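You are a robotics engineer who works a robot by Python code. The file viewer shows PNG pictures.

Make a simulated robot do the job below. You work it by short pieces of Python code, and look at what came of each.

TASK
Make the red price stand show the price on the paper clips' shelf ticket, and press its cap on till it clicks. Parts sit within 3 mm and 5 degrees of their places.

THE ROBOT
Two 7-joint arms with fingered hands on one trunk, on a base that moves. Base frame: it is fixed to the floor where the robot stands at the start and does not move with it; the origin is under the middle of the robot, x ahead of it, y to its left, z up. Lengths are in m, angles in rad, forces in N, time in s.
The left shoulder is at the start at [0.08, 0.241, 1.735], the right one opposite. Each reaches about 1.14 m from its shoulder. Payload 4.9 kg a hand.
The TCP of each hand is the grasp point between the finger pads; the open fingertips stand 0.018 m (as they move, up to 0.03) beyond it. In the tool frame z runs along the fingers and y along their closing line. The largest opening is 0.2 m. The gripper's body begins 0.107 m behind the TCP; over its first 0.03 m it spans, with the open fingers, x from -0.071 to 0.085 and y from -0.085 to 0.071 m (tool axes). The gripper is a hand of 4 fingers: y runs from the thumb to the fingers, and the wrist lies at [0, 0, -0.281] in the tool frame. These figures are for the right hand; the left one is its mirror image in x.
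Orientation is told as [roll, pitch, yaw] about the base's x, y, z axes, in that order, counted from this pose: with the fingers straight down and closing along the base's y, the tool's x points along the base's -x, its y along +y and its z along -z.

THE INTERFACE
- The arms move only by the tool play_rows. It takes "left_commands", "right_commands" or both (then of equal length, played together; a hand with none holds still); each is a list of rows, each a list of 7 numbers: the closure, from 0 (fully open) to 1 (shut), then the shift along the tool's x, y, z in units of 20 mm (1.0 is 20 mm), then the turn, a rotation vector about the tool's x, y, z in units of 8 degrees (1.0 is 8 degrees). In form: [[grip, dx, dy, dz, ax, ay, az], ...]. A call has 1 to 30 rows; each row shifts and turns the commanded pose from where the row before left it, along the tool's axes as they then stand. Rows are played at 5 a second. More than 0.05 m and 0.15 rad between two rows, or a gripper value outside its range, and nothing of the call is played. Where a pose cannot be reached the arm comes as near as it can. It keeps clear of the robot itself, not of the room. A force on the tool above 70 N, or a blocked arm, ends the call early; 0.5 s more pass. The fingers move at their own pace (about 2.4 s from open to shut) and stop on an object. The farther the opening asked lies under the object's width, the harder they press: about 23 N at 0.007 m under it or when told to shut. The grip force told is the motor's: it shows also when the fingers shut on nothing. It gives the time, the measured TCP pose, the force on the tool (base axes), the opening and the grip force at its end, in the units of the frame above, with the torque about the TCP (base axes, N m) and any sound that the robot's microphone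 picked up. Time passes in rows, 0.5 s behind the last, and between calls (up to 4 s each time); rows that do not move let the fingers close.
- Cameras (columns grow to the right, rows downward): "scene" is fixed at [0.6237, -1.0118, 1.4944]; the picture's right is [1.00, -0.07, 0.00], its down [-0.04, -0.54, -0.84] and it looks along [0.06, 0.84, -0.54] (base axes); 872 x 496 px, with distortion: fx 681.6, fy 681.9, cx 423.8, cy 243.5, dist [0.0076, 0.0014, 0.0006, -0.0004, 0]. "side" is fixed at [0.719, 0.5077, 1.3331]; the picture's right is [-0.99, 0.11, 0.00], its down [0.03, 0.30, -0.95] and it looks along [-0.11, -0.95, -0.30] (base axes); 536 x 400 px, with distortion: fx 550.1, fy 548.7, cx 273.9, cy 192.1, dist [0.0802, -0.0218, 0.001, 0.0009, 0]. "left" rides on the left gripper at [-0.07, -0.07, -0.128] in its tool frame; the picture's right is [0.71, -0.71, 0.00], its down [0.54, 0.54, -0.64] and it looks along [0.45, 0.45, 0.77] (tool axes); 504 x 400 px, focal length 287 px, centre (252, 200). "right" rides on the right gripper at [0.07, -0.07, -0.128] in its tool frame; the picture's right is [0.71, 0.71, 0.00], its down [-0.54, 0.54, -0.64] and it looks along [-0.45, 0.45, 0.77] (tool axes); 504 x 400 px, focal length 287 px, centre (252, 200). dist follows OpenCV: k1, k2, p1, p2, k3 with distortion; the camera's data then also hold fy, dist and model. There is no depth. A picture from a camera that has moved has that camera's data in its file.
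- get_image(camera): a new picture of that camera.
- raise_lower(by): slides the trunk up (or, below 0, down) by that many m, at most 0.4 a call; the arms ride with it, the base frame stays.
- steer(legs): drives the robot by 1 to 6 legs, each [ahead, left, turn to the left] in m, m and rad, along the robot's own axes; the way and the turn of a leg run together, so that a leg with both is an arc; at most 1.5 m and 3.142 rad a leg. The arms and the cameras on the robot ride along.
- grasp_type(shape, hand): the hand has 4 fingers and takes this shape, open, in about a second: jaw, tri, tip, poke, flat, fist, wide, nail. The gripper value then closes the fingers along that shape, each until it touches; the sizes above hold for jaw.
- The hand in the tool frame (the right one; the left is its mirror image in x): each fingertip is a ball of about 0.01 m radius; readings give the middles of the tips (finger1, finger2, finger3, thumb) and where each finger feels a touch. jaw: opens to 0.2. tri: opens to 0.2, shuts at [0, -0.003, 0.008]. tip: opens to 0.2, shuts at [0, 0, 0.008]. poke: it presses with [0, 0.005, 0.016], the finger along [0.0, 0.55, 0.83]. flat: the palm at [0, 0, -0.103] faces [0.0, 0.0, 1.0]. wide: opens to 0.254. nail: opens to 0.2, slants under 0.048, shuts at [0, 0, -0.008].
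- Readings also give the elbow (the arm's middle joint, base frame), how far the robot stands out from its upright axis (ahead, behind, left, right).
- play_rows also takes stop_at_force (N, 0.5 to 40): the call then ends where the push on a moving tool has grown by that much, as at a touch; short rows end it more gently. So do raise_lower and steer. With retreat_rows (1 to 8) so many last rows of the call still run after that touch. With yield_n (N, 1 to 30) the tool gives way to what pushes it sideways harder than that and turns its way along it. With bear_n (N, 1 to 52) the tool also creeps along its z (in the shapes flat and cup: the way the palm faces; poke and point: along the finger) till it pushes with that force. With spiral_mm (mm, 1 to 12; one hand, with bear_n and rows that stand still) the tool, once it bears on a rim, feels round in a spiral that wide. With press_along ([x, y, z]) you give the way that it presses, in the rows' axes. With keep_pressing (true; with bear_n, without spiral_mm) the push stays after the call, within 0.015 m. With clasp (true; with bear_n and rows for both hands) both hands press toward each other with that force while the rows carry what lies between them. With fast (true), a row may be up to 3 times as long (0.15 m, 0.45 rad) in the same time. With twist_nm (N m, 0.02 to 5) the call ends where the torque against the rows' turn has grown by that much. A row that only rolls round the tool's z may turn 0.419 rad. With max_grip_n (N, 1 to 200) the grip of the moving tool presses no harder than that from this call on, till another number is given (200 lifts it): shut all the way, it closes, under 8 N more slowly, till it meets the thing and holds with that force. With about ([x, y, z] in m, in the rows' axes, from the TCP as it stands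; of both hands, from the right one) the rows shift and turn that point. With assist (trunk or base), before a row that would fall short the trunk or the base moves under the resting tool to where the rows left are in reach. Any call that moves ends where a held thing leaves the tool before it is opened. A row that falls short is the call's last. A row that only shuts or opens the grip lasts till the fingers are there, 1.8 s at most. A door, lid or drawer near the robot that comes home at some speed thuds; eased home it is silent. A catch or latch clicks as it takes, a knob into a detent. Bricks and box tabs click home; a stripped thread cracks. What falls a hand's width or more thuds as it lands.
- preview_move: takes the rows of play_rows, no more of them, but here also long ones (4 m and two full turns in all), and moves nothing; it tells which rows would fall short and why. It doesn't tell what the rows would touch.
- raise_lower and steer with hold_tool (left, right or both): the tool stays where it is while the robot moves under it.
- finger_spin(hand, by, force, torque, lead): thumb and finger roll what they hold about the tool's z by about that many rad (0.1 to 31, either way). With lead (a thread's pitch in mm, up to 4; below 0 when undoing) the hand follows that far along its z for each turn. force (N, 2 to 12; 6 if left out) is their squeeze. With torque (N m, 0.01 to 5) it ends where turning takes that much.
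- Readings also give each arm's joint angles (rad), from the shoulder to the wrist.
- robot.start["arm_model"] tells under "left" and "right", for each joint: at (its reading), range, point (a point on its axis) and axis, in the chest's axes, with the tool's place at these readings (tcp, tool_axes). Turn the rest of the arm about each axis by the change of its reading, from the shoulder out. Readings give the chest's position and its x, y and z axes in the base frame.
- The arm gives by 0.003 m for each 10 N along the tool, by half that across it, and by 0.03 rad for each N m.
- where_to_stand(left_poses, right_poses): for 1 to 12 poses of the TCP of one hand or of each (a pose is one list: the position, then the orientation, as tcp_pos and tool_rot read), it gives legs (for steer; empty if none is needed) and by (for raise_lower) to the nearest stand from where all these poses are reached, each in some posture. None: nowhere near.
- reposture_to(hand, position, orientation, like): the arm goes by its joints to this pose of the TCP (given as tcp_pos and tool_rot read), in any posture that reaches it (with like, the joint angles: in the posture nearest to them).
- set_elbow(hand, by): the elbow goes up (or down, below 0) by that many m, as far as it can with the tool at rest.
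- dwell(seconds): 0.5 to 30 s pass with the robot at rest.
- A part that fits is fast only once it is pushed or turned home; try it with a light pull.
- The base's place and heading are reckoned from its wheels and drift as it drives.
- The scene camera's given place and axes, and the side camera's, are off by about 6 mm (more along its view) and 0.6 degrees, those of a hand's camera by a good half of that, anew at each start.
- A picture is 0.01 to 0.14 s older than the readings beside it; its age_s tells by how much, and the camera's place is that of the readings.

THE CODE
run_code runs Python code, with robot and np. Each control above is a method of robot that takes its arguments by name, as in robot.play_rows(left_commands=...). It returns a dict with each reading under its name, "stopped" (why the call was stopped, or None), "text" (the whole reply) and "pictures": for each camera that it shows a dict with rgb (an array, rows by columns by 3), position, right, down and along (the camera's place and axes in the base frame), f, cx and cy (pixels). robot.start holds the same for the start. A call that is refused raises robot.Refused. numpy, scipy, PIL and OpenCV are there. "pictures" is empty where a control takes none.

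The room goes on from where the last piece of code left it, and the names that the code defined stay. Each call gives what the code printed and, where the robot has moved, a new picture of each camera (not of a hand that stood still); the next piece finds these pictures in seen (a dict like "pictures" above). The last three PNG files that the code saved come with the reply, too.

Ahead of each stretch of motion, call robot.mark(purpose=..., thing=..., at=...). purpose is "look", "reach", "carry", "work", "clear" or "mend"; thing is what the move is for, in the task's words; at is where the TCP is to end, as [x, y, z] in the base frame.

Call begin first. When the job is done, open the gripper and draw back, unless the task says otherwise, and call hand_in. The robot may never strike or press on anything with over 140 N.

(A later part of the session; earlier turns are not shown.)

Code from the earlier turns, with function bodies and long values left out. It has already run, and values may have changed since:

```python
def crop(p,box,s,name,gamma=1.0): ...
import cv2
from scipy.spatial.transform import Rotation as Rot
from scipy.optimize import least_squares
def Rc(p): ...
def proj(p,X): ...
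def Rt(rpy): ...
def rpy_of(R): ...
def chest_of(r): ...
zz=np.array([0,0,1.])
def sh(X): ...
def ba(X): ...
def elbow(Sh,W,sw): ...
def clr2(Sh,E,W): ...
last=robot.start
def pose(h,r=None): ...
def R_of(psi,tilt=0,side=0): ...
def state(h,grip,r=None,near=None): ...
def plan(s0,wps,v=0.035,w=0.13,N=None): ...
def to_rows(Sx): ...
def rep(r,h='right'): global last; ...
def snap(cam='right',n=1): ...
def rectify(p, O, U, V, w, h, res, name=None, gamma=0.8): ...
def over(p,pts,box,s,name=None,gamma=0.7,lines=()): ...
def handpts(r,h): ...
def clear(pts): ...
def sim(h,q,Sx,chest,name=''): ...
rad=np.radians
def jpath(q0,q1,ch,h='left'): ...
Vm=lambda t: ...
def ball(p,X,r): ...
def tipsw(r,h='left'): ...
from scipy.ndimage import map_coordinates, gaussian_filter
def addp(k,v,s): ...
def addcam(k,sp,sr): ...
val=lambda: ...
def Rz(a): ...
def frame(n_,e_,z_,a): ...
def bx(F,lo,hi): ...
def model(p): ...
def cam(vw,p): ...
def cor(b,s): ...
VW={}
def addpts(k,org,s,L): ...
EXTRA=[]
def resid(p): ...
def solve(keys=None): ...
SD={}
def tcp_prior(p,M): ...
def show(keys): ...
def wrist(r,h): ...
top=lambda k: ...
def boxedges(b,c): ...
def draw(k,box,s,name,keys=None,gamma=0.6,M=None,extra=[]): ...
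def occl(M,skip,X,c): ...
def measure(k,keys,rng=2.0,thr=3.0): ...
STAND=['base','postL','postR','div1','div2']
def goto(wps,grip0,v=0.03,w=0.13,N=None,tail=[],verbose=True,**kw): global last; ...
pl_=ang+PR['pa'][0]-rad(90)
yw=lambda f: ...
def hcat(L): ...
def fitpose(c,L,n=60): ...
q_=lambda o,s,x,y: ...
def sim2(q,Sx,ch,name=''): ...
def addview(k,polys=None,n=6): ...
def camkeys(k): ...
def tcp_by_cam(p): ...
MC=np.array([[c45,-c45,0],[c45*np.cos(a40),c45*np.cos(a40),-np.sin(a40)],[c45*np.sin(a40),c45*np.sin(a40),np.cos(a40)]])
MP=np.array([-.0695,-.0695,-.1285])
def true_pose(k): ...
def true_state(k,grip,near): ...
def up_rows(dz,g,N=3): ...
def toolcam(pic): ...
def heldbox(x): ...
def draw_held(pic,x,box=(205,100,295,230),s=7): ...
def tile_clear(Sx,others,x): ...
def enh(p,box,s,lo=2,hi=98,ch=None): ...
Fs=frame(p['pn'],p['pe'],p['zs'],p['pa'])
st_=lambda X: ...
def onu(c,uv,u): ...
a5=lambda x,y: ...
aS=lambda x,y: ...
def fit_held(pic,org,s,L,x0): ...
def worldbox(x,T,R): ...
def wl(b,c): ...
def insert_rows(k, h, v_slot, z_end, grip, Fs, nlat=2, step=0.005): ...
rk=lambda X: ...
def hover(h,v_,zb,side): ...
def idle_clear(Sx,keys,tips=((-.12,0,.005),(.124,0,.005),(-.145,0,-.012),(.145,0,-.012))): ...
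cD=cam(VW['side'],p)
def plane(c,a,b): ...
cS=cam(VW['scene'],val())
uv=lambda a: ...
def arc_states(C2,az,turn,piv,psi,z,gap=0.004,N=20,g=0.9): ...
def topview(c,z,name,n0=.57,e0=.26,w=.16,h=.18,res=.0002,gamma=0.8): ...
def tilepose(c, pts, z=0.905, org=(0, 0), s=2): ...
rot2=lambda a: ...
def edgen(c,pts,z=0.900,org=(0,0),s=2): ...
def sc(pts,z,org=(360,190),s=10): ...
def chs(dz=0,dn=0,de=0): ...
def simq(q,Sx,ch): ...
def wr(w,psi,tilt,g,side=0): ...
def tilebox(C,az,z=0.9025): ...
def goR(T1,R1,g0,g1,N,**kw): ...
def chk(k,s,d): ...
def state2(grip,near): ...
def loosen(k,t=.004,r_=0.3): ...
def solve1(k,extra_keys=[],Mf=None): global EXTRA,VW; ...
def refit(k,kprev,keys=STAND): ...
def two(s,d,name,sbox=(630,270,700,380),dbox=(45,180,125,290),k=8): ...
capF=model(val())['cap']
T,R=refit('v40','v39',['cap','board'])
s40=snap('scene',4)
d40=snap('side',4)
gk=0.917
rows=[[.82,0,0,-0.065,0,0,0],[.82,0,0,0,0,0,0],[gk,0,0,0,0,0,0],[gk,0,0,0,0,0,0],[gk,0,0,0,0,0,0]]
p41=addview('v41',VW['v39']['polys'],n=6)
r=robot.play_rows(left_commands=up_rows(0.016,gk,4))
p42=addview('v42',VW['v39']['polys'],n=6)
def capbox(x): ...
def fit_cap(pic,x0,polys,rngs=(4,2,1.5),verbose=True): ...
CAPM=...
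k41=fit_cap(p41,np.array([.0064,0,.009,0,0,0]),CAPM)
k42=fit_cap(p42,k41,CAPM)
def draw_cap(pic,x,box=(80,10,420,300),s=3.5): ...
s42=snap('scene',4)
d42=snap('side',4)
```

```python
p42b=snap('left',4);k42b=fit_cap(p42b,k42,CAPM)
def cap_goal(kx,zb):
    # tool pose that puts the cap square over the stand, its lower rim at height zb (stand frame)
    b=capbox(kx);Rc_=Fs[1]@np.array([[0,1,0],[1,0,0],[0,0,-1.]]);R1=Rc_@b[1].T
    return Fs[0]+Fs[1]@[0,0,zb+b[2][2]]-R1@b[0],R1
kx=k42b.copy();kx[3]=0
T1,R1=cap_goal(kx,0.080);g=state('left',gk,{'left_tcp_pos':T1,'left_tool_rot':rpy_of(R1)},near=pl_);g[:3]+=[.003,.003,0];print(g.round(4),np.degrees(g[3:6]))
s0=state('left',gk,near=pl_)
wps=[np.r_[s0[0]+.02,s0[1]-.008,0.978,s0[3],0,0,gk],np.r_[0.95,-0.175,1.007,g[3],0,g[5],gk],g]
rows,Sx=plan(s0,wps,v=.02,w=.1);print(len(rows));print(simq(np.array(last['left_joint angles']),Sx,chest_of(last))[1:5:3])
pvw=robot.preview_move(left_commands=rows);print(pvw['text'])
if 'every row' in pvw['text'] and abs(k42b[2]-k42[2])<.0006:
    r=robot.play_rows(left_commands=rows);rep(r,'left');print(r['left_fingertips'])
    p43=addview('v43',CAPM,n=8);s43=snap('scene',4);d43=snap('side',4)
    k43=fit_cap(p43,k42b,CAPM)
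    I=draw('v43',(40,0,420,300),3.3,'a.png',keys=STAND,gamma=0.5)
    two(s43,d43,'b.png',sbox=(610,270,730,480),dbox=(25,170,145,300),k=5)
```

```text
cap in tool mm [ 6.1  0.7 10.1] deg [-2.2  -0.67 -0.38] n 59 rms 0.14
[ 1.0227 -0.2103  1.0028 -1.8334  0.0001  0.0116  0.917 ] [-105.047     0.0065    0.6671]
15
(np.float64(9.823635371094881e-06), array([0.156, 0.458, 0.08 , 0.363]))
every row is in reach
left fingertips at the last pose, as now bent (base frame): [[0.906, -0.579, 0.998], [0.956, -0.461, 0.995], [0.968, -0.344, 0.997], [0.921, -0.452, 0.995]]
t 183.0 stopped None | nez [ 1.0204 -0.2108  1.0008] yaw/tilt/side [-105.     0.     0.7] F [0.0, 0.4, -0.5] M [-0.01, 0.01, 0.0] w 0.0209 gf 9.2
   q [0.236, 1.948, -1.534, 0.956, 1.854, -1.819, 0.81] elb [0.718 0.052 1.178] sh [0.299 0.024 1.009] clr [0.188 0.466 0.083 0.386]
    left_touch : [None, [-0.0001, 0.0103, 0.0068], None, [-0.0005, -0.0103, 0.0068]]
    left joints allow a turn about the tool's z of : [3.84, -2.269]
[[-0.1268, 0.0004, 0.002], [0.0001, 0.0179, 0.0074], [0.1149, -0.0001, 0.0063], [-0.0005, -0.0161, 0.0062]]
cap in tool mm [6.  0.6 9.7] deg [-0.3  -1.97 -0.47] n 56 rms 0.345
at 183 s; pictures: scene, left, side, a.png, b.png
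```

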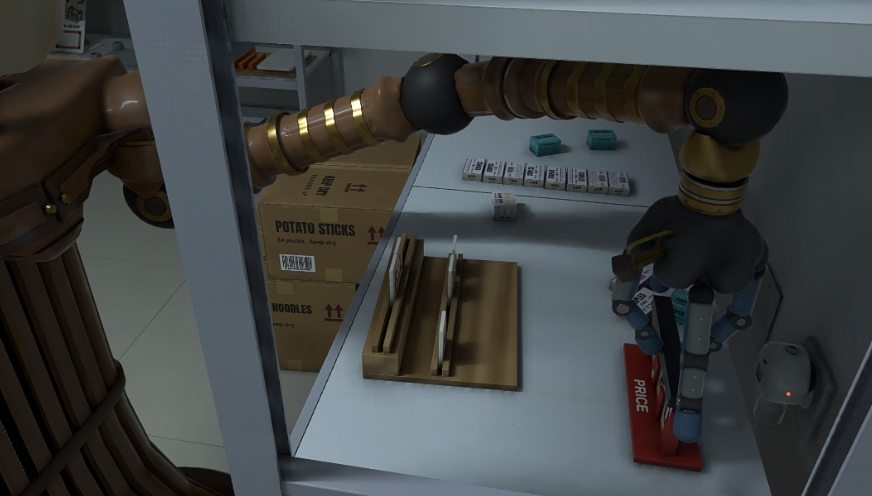

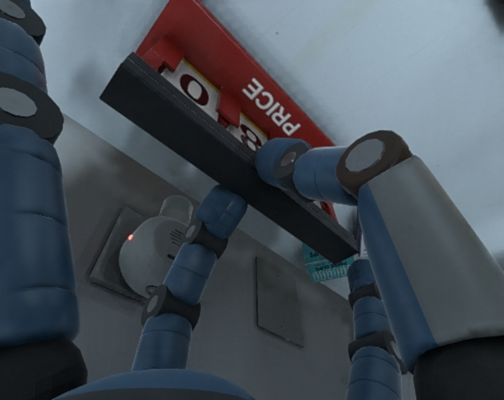

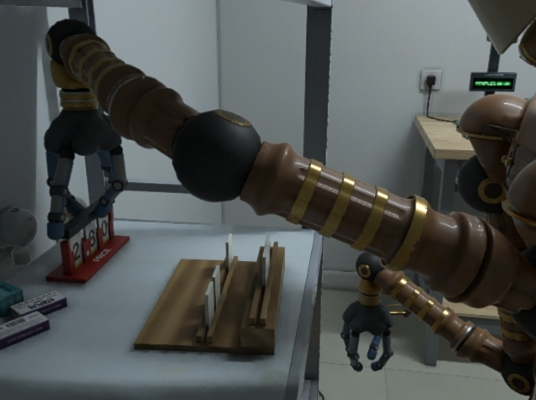

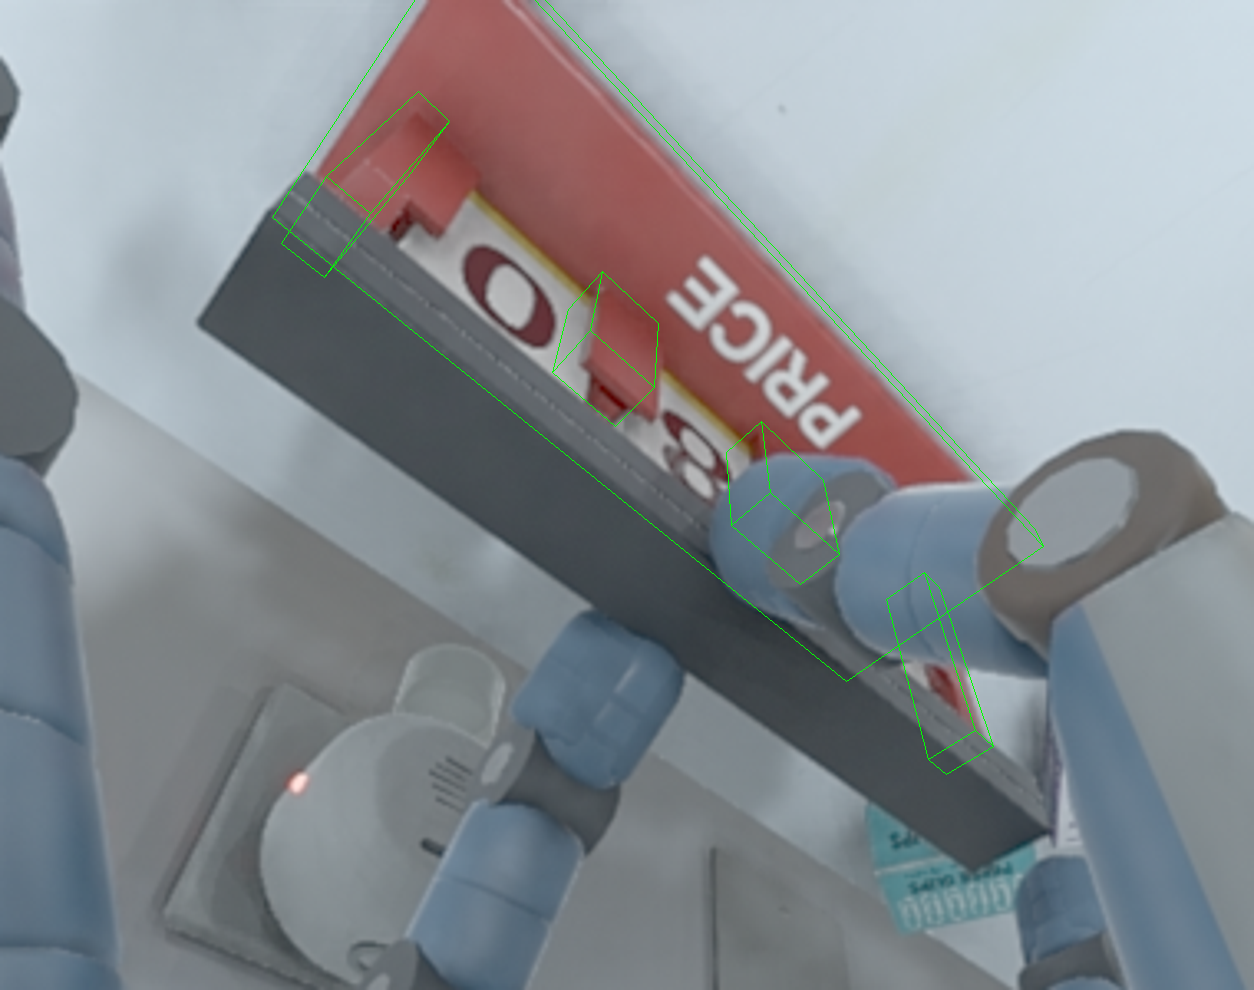

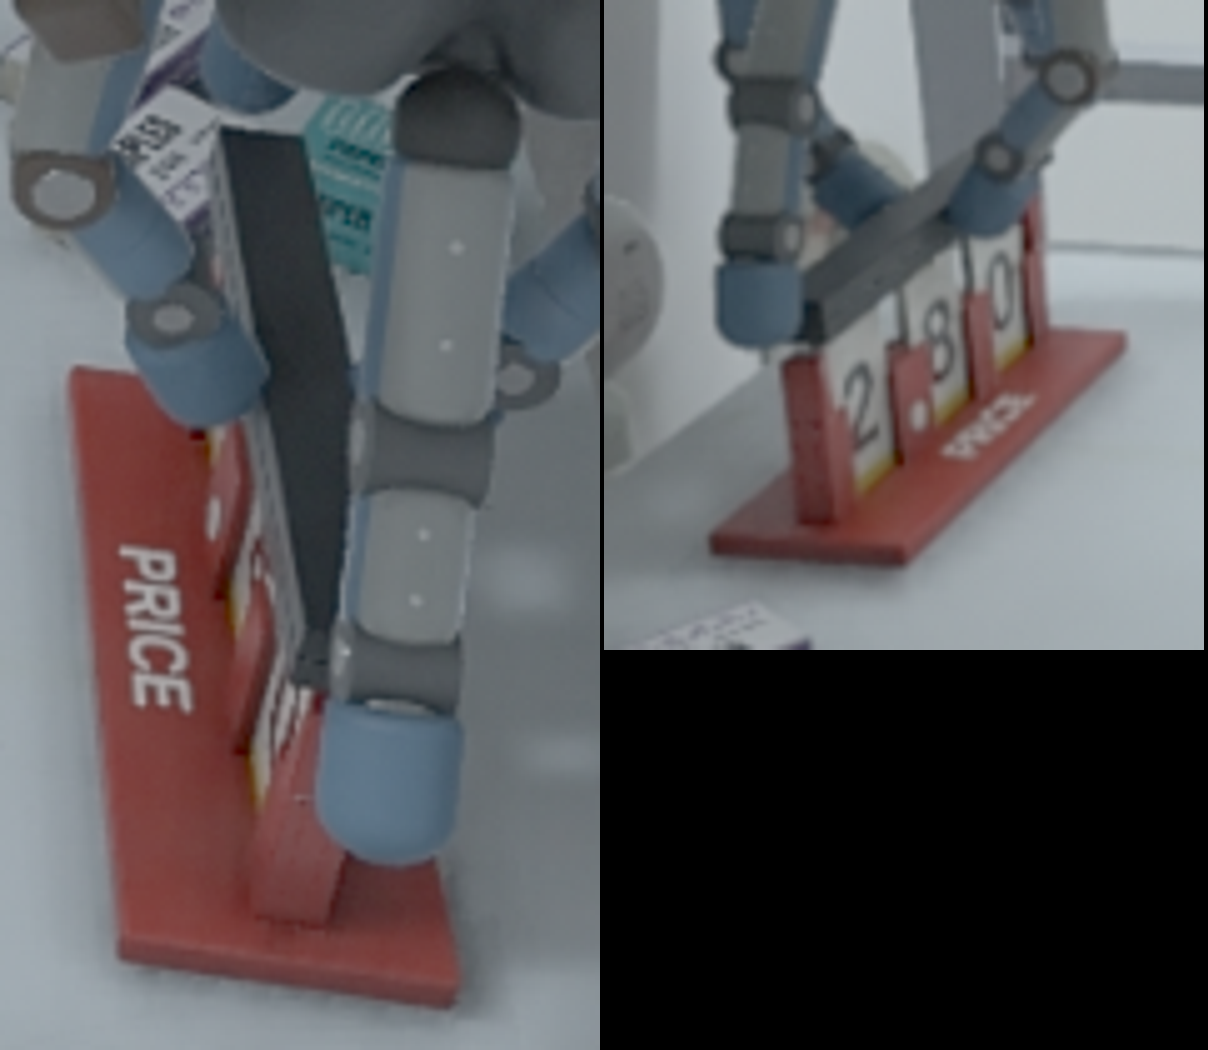

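```python
CAPP=CAPM+[[(98,97),(132,50),(364,240),(364,255),(336,268)]]
VW['v43']['polys']=CAPP
loosen('v43',.004,.25)
for rg_,keys in ((6,['base']),(3,['base']),(2,['base','postR','div2']),(1.5,['base','postR','div2'])):
    print(measure('v43',keys,rg_));solve1('v43')
print([(k,round(SD[k],4)) for k in camkeys('sv43')])
def capworld(kx,T,R):
    b=capbox(kx);return T+R@b[0],R@b[1],b[2]
def capends(b):
    for s_,nm in ((1,'left'),(-1,'right')): print(nm,'end rim',((cor(b,(s_,0,1))-Fs[0])@Fs[1]*1e3).round(1),end='  ')
    print('centre',((cor(b,(0,0,1))-Fs[0])@Fs[1]*1e3).round(1))
T,R=true_pose('v43');print('true',sh(T).round(4),'reading',sh(pose('left')[0]).round(4))
bc=capworld(k43,T,R);capends(bc)
M=model(val());print('post top',((cor(M['postL'],(0,0,1))-Fs[0])@Fs[1]*1e3).round(1),M['postL'][2]*2e3)
def fixedviews(bc,s,d,keys=('postL','postR','base')):
    cs_=dict(cS);cs_['rgb']=s['rgb'];cd_=dict(cD);cd_['rgb']=d['rgb'];M=model(val())
    for c_,box,k_,nm in ((cs_,(620,280,720,480),6,'b.png'),(cd_,(40,180,140,290),9,'c.png')):
        L=[np.array([cor(bb,e1),cor(bb,e2)]) for bb in [bc]+[M[x] for x in keys] for e1,e2,_ in boxedges(bb,c_)]
        I=over(c_,[],box,k_,None,0.5,lines=L);J=over(c_,[],box,k_,None,0.5);hcat([I,J]).save(nm)
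c43=cam(VW['v43'],val())
draw('v43',(60,0,400,280),3.6,'a.png',keys=['base','postR','postL','div2'],gamma=0.5,extra=[np.array([cor(bc,e1),cor(bc,e2)]) for e1,e2,_ in boxedges(bc,c43)])
fixedviews(bc,s43,d43)
```

```text
22
rms 0.9030477530984773 n 22
22
rms 0.8948920379156388 n 22
33
rms 0.8667383436963764 n 33
31
rms 0.7271537002926863 n 31
[('sv43_t0', np.float64(0.0008)), ('sv43_t1', np.float64(0.0012)), ('sv43_t2', np.float64(0.0014)), ('sv43_r0', np.float64(0.0036)), ('sv43_r1', np.float64(0.0037)), ('sv43_r2', np.float64(0.0034))]
true [ 1.0174 -0.2124  1.0039] reading [ 1.0204 -0.2108  1.0008]
left end rim [-2.7 89.4 79.5]  right end rim [ -2.  -87.9  83.4]  centre [-2.4  0.7 81.4]
post top [ 0.  81.5 69.5] [13.0447  7.1814 61.0741]
at 183 s; pictures: a.png, b.png, c.png
```

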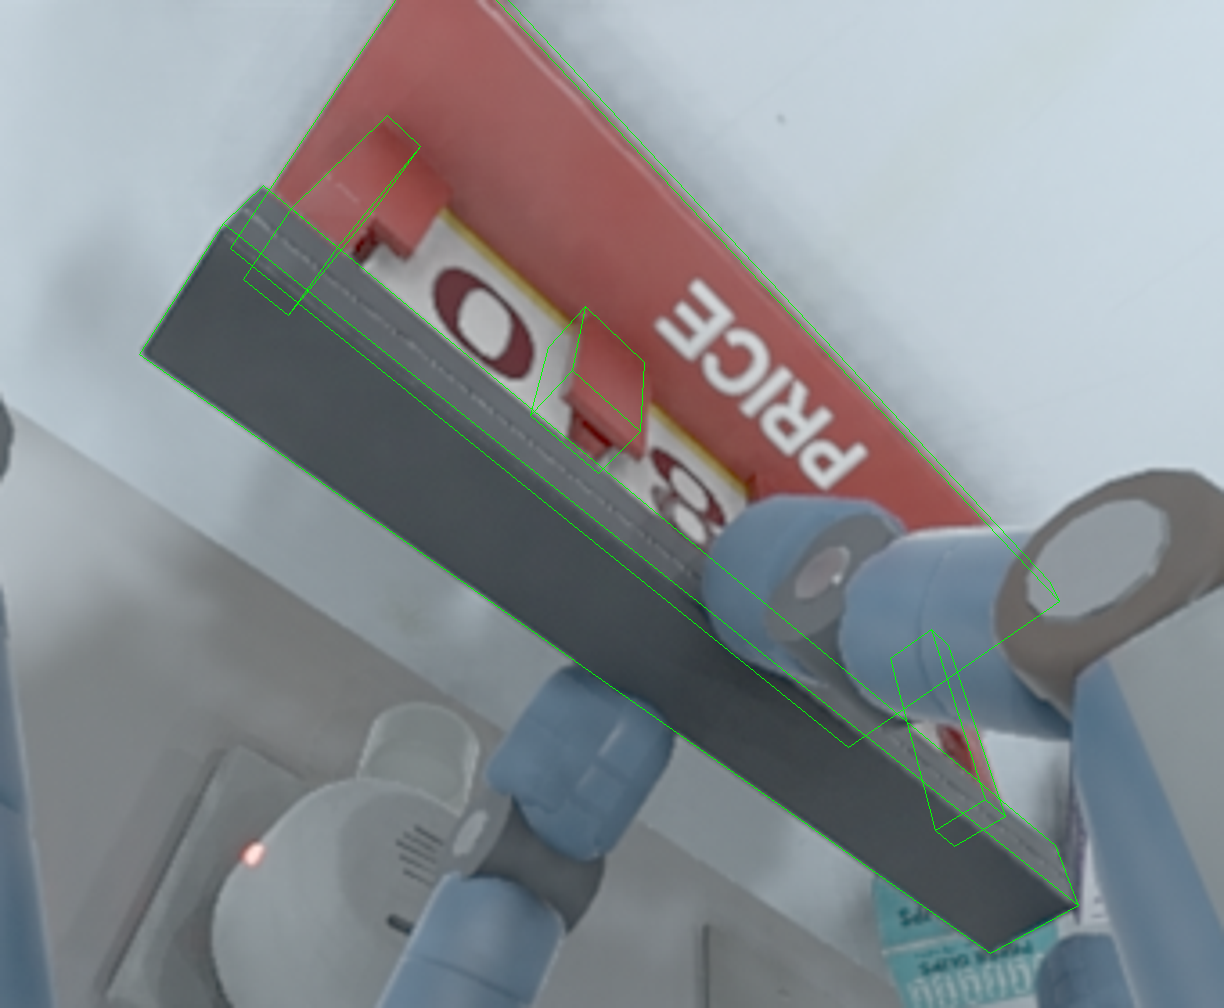

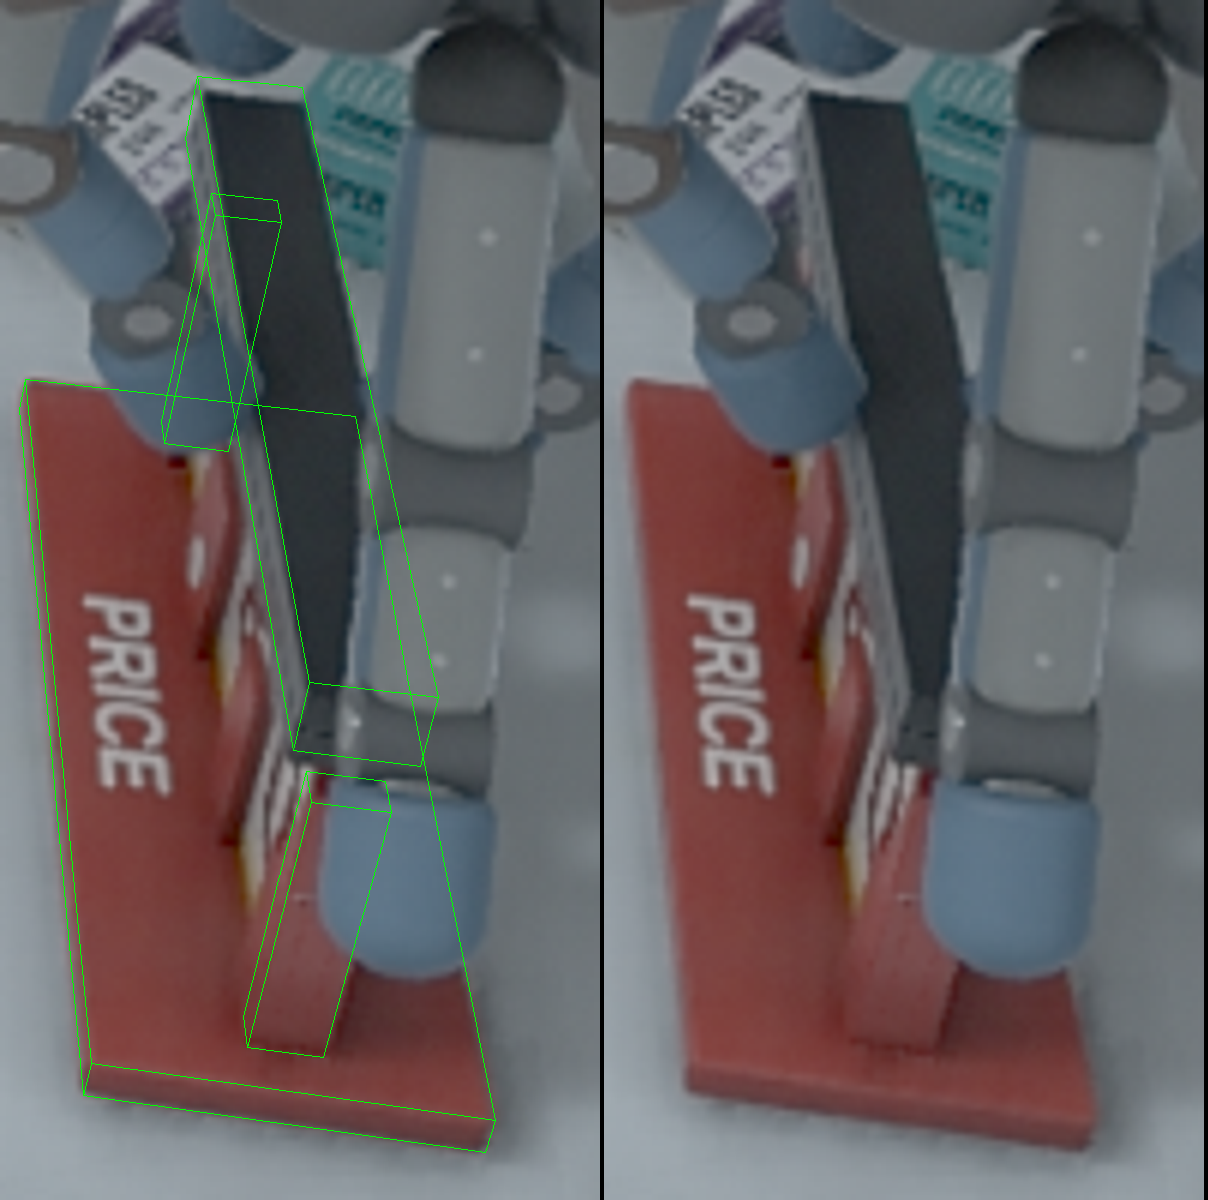

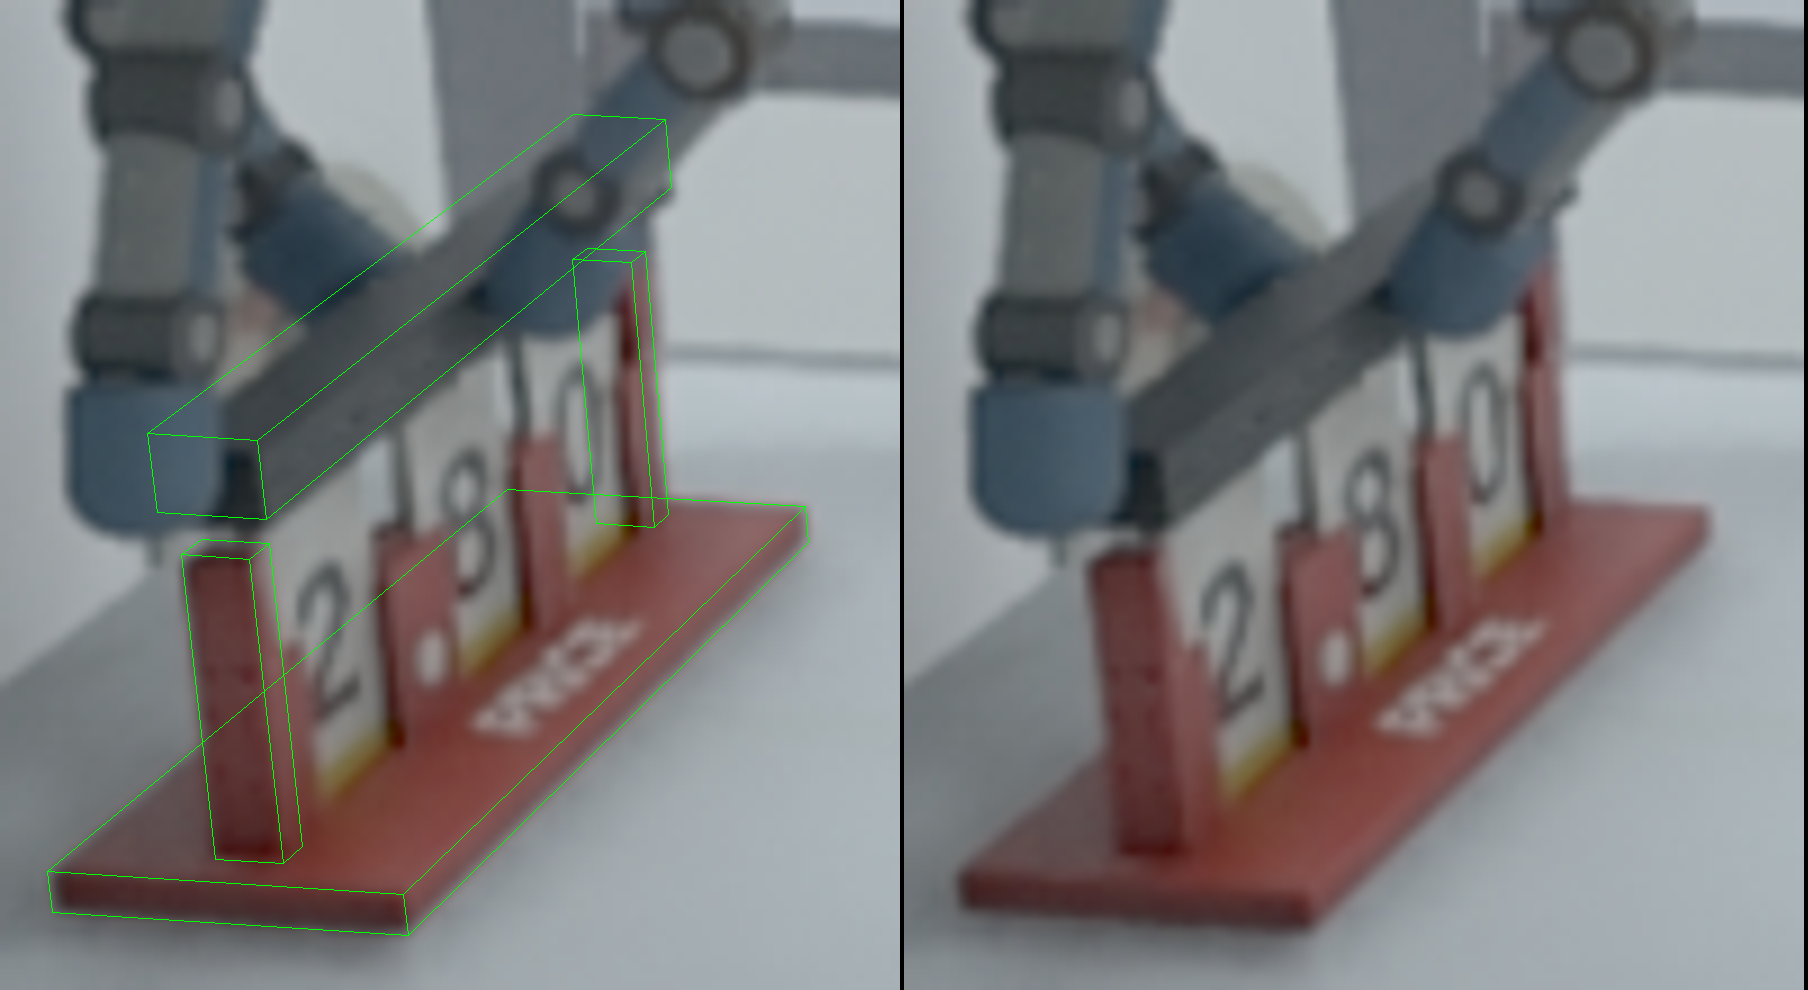

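```python
def joint(k,kx,SP,DP,sorg=(620,280),ss=6,dorg=(40,180),ds=9,soff=(0,0),doff=(.3,.3)):
    global VW,EXTRA
    V0,E0=VW,EXTRA
    def ex(p,M_):
        c=cam(dict(pic=V0[k]['pic'],corr=['s'+k]),p);R=Rc(c).T@MC;T=c['position']-R@MP;b=capworld(kx,T,R);o=[]
        for c_,L,org,s,off in ((cS,SP,sorg,ss,soff),(cD,DP,dorg,ds,doff)):
            if L: o.append(((proj(c_,np.array([cor(b,g) for g,_,_ in L]))+off-np.array([q_(org,s,x,y) for _,x,y in L]))/0.35).ravel())
        ex.r=np.concatenate(o)*.35;return np.concatenate(o)
    try:
        VW={k:V0[k]};EXTRA=[ex];solve(camkeys('s'+k))
    finally: VW,EXTRA=V0,E0
    print('fixed res px',ex.r.round(1))
    T,R=true_pose(k);print('true',sh(T).round(4));b=capworld(kx,T,R);capends(b);return T,R,b
T,R,bc=joint('v43',k43,[((1,-1,-1),203,93),((1,1,-1),305,103),((-1,-1,1),293,762),((-1,-1,-1),308,695)],[((1,-1,-1),258,452),((1,-1,1),266,529),((-1,-1,1),675,197)])
c43=cam(VW['v43'],val())
draw('v43',(60,0,400,280),3.6,'a.png',keys=['base','postR','postL','div2'],gamma=0.5,extra=[np.array([cor(bc,e1),cor(bc,e2)]) for e1,e2,_ in boxedges(bc,c43)])
fixedviews(bc,s43,d43)
```

```text
rms 0.7434834324221674 n 45
fixed res px [-0.4 -0.9  0.1 -0.8 -0.1  0.   0.2 -0.2 -0.1  0.4  0.1  0.5 -0.   0.4]
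true [ 1.018  -0.2126  1.0014]
left end rim [-1.9 89.2 77. ]  right end rim [ -1.7 -88.1  80.9]  centre [-1.8  0.6 78.9]
at 183 s; pictures: a.png, b.png, c.png
```

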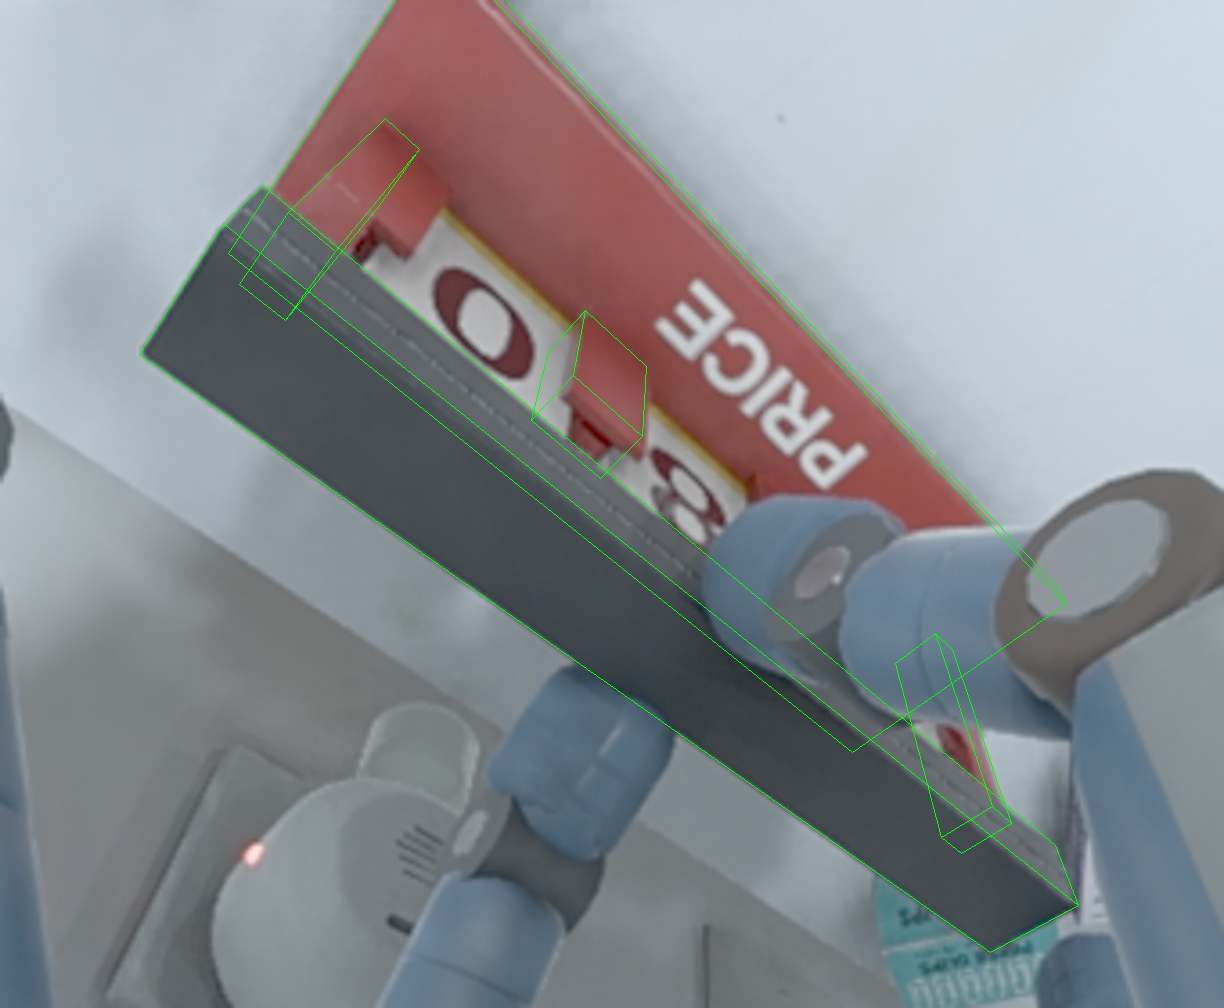

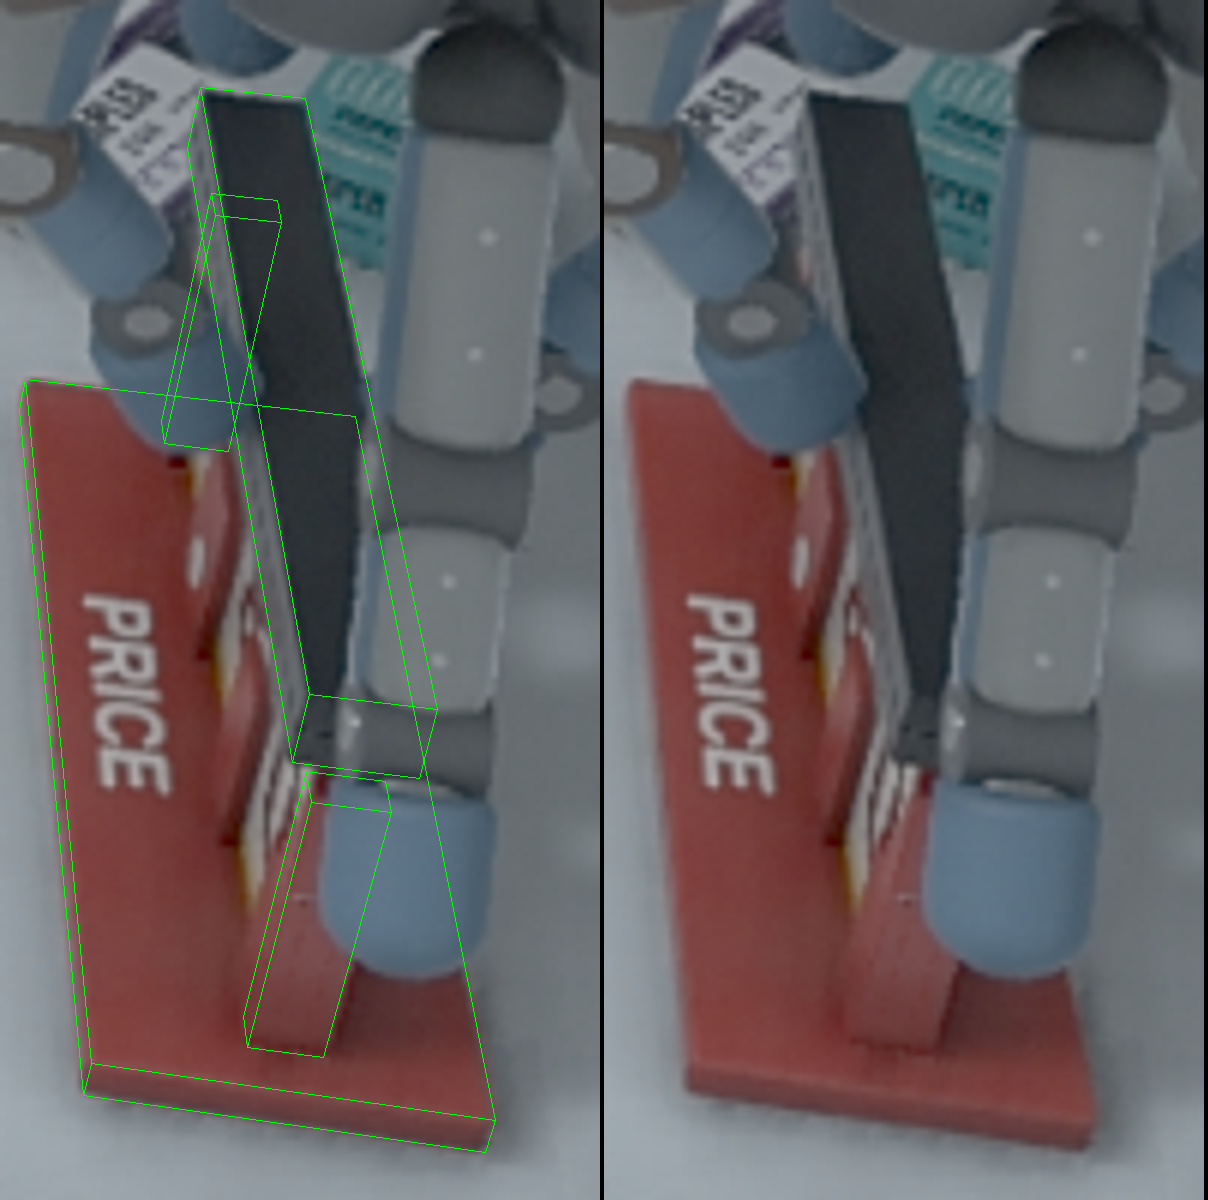

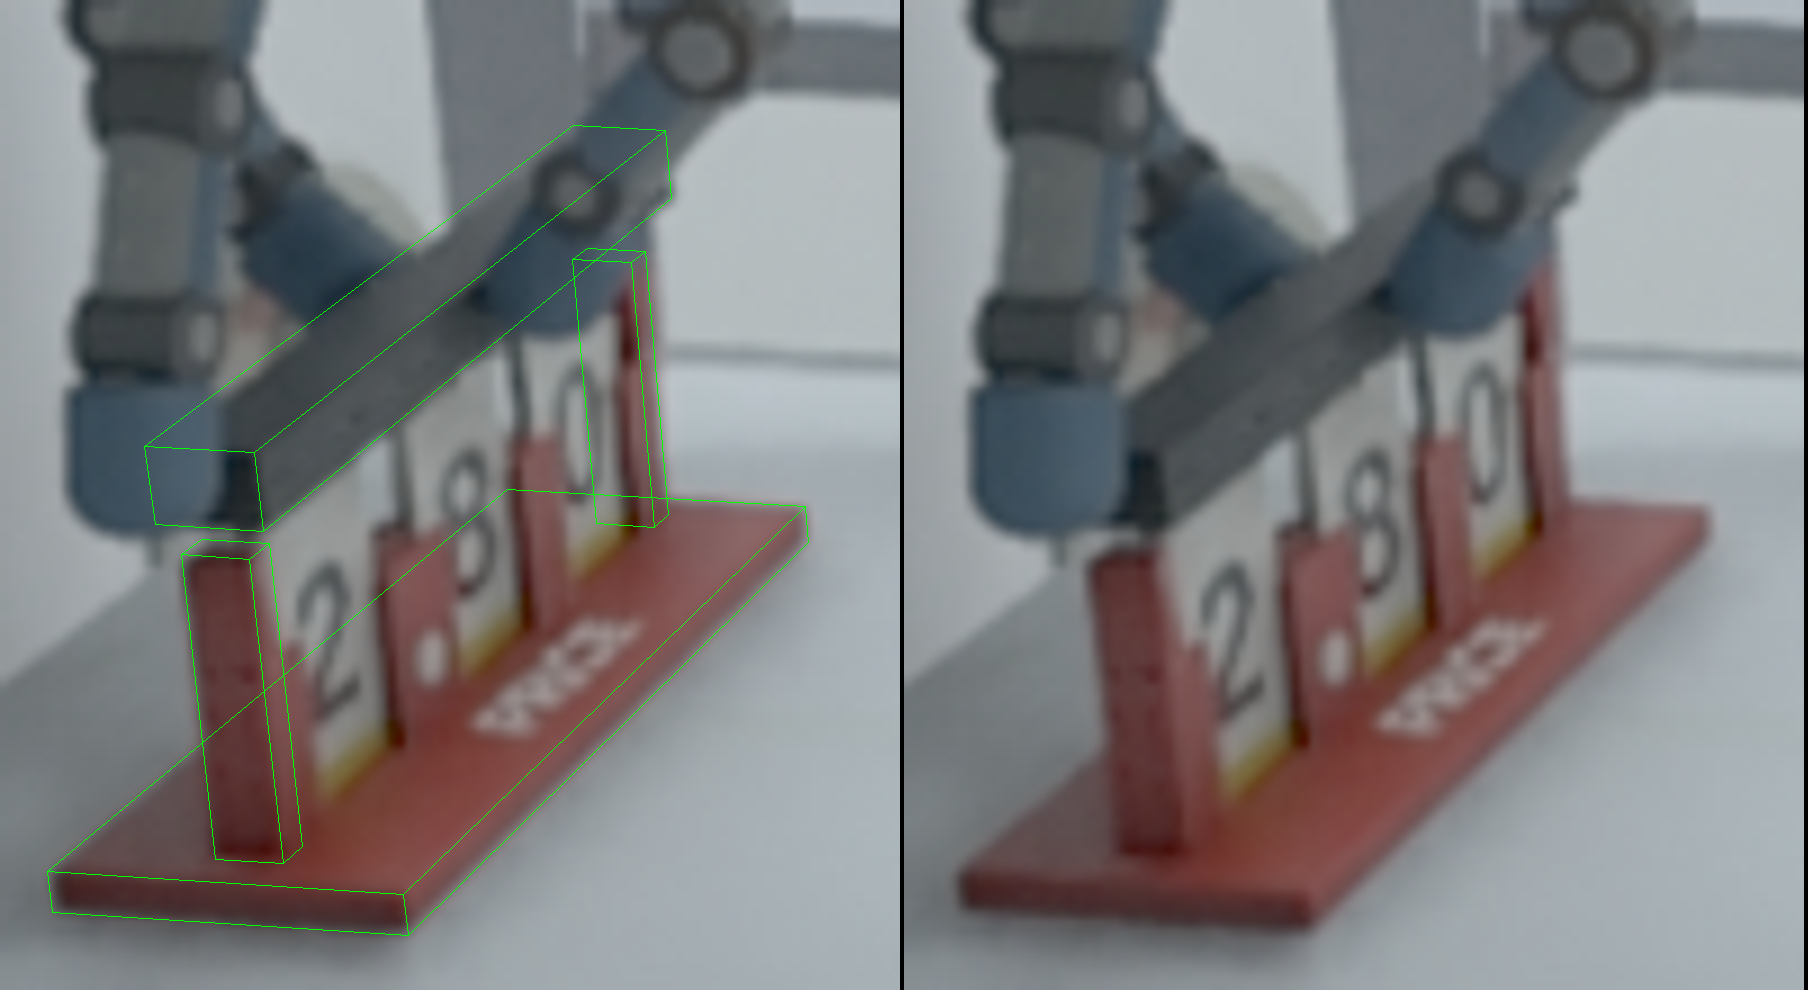

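```python
def cap_rows(T,R,kx,goal_z,dz_first=0.003,step=0.002,uv0=(0,0)):
    b=capworld(kx,T,R);z0=((cor(b,(0,0,1))-Fs[0])@Fs[1])[2]
    kk=kx.copy();T1,R1=cap_goal(kk,z0-dz_first);T1=T1+Fs[1]@[uv0[0],uv0[1],0]
    dR=Rot.from_matrix(R1@R.T).as_rotvec();print('shift',(sh(T1-T)*1e3).round(1),'turn',np.degrees(sh(dR)).round(2))
    L=[(T,R)]+[(T+(T1-T)*a,Rot.from_rotvec(dR*a).as_matrix()@R) for a in (.5,1)]
    n_=int(np.ceil((z0-dz_first-goal_z)/step));L+=[(T1-zz*(z0-dz_first-goal_z)*a,R1) for a in np.arange(1,n_+1)/n_]
    return [[gk]+list(map(float,a[1].T@(b_[0]-a[0])/.02))+list(map(float,Rot.from_matrix(a[1].T@b_[1]).as_rotvec()/rad(8))) for a,b_ in zip(L[:-1],L[1:])]
p43b=snap('left',6);k43b=fit_cap(p43b,k43,CAPM)
rows=cap_rows(T,R,k43b,0.055,uv0=(-.0002,.0001));print(len(rows))
r=robot.play_rows(left_commands=rows,stop_at_force=1.5);rep(r,'left');print(r['left_fingertips'],[x for x in r['text'].split('\n') if 'sound' in x or 'click' in x])
p44=addview('v44',CAPP,n=8);s44=snap('scene',4);d44=snap('side',4)
k44=fit_cap(p44,k43b,CAPM)
T,R=refit('v44','v43',['base','postR','div2'])
bc=capworld(k44,T,R);capends(bc);c44=cam(VW['v44'],val())
draw('v44',(60,0,400,280),3.6,'a.png',keys=['base','postR','postL','div2'],gamma=0.5,extra=[np.array([cor(bc,e1),cor(bc,e2)]) for e1,e2,_ in boxedges(bc,c44)])
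fixedviews(bc,s44,d44)
```

```text
cap in tool mm [6.  0.6 9.7] deg [ 0.42 -1.96 -0.47] n 56 rms 0.335
shift [ 1.5 -0.9 -3.1] turn [ 1.24 -0.63 -0.04]
13
t 185.3 stopped stopped in row 9 (left hand): the force on the tool changed by as much as was asked; the commanded pose now lies on the row's line, as far along as the tool got | nez [ 1.0234 -0.2119  0.9874] yaw/tilt/side [-105.2    0.8    1.9] F [0.0, 0.4, -0.9] M [-0.01, 0.0, -0.03] w 0.0198 gf 9.2
   q [0.232, 1.934, -1.543, 0.974, 1.826, -1.808, 0.822] elb [0.718 0.051 1.171] sh [0.299 0.024 1.009] clr [0.194 0.465 0.097 0.382]
    left_touch : [None, [0.0001, 0.011, 0.0063], None, [-0.0005, -0.0094, 0.007]]
    left joints allow a turn about the tool's z of : [3.84, -2.269]
    stopped in row 9 (left hand) : the force on the tool changed by as much as was asked; the commanded pose now lies on the row's line, as far along as the tool got
[[-0.1268, 0.0004, 0.002], [0.0001, 0.0179, 0.0074], [0.1149, -0.0001, 0.0063], [0.0, -0.018, 0.007]] []
cap in tool mm [ 6.3  0.4 10.4] deg [ 0.65 -1.57 -0.89] n 58 rms 0.34
rms 1.4004338614869576 n 33
rms 0.8284534601252395 n 30
rms 0.7726128615791817 n 32
true [ 1.0215 -0.2139  0.9868] reading [ 1.0234 -0.2119  0.9874]
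left end rim [ 0.8 88.5 64.1]  right end rim [  2.3 -88.8  63.6]  centre [ 1.6 -0.1 63.8]
at 185 s; pictures: scene, left, side, a.png, b.png, c.png
```

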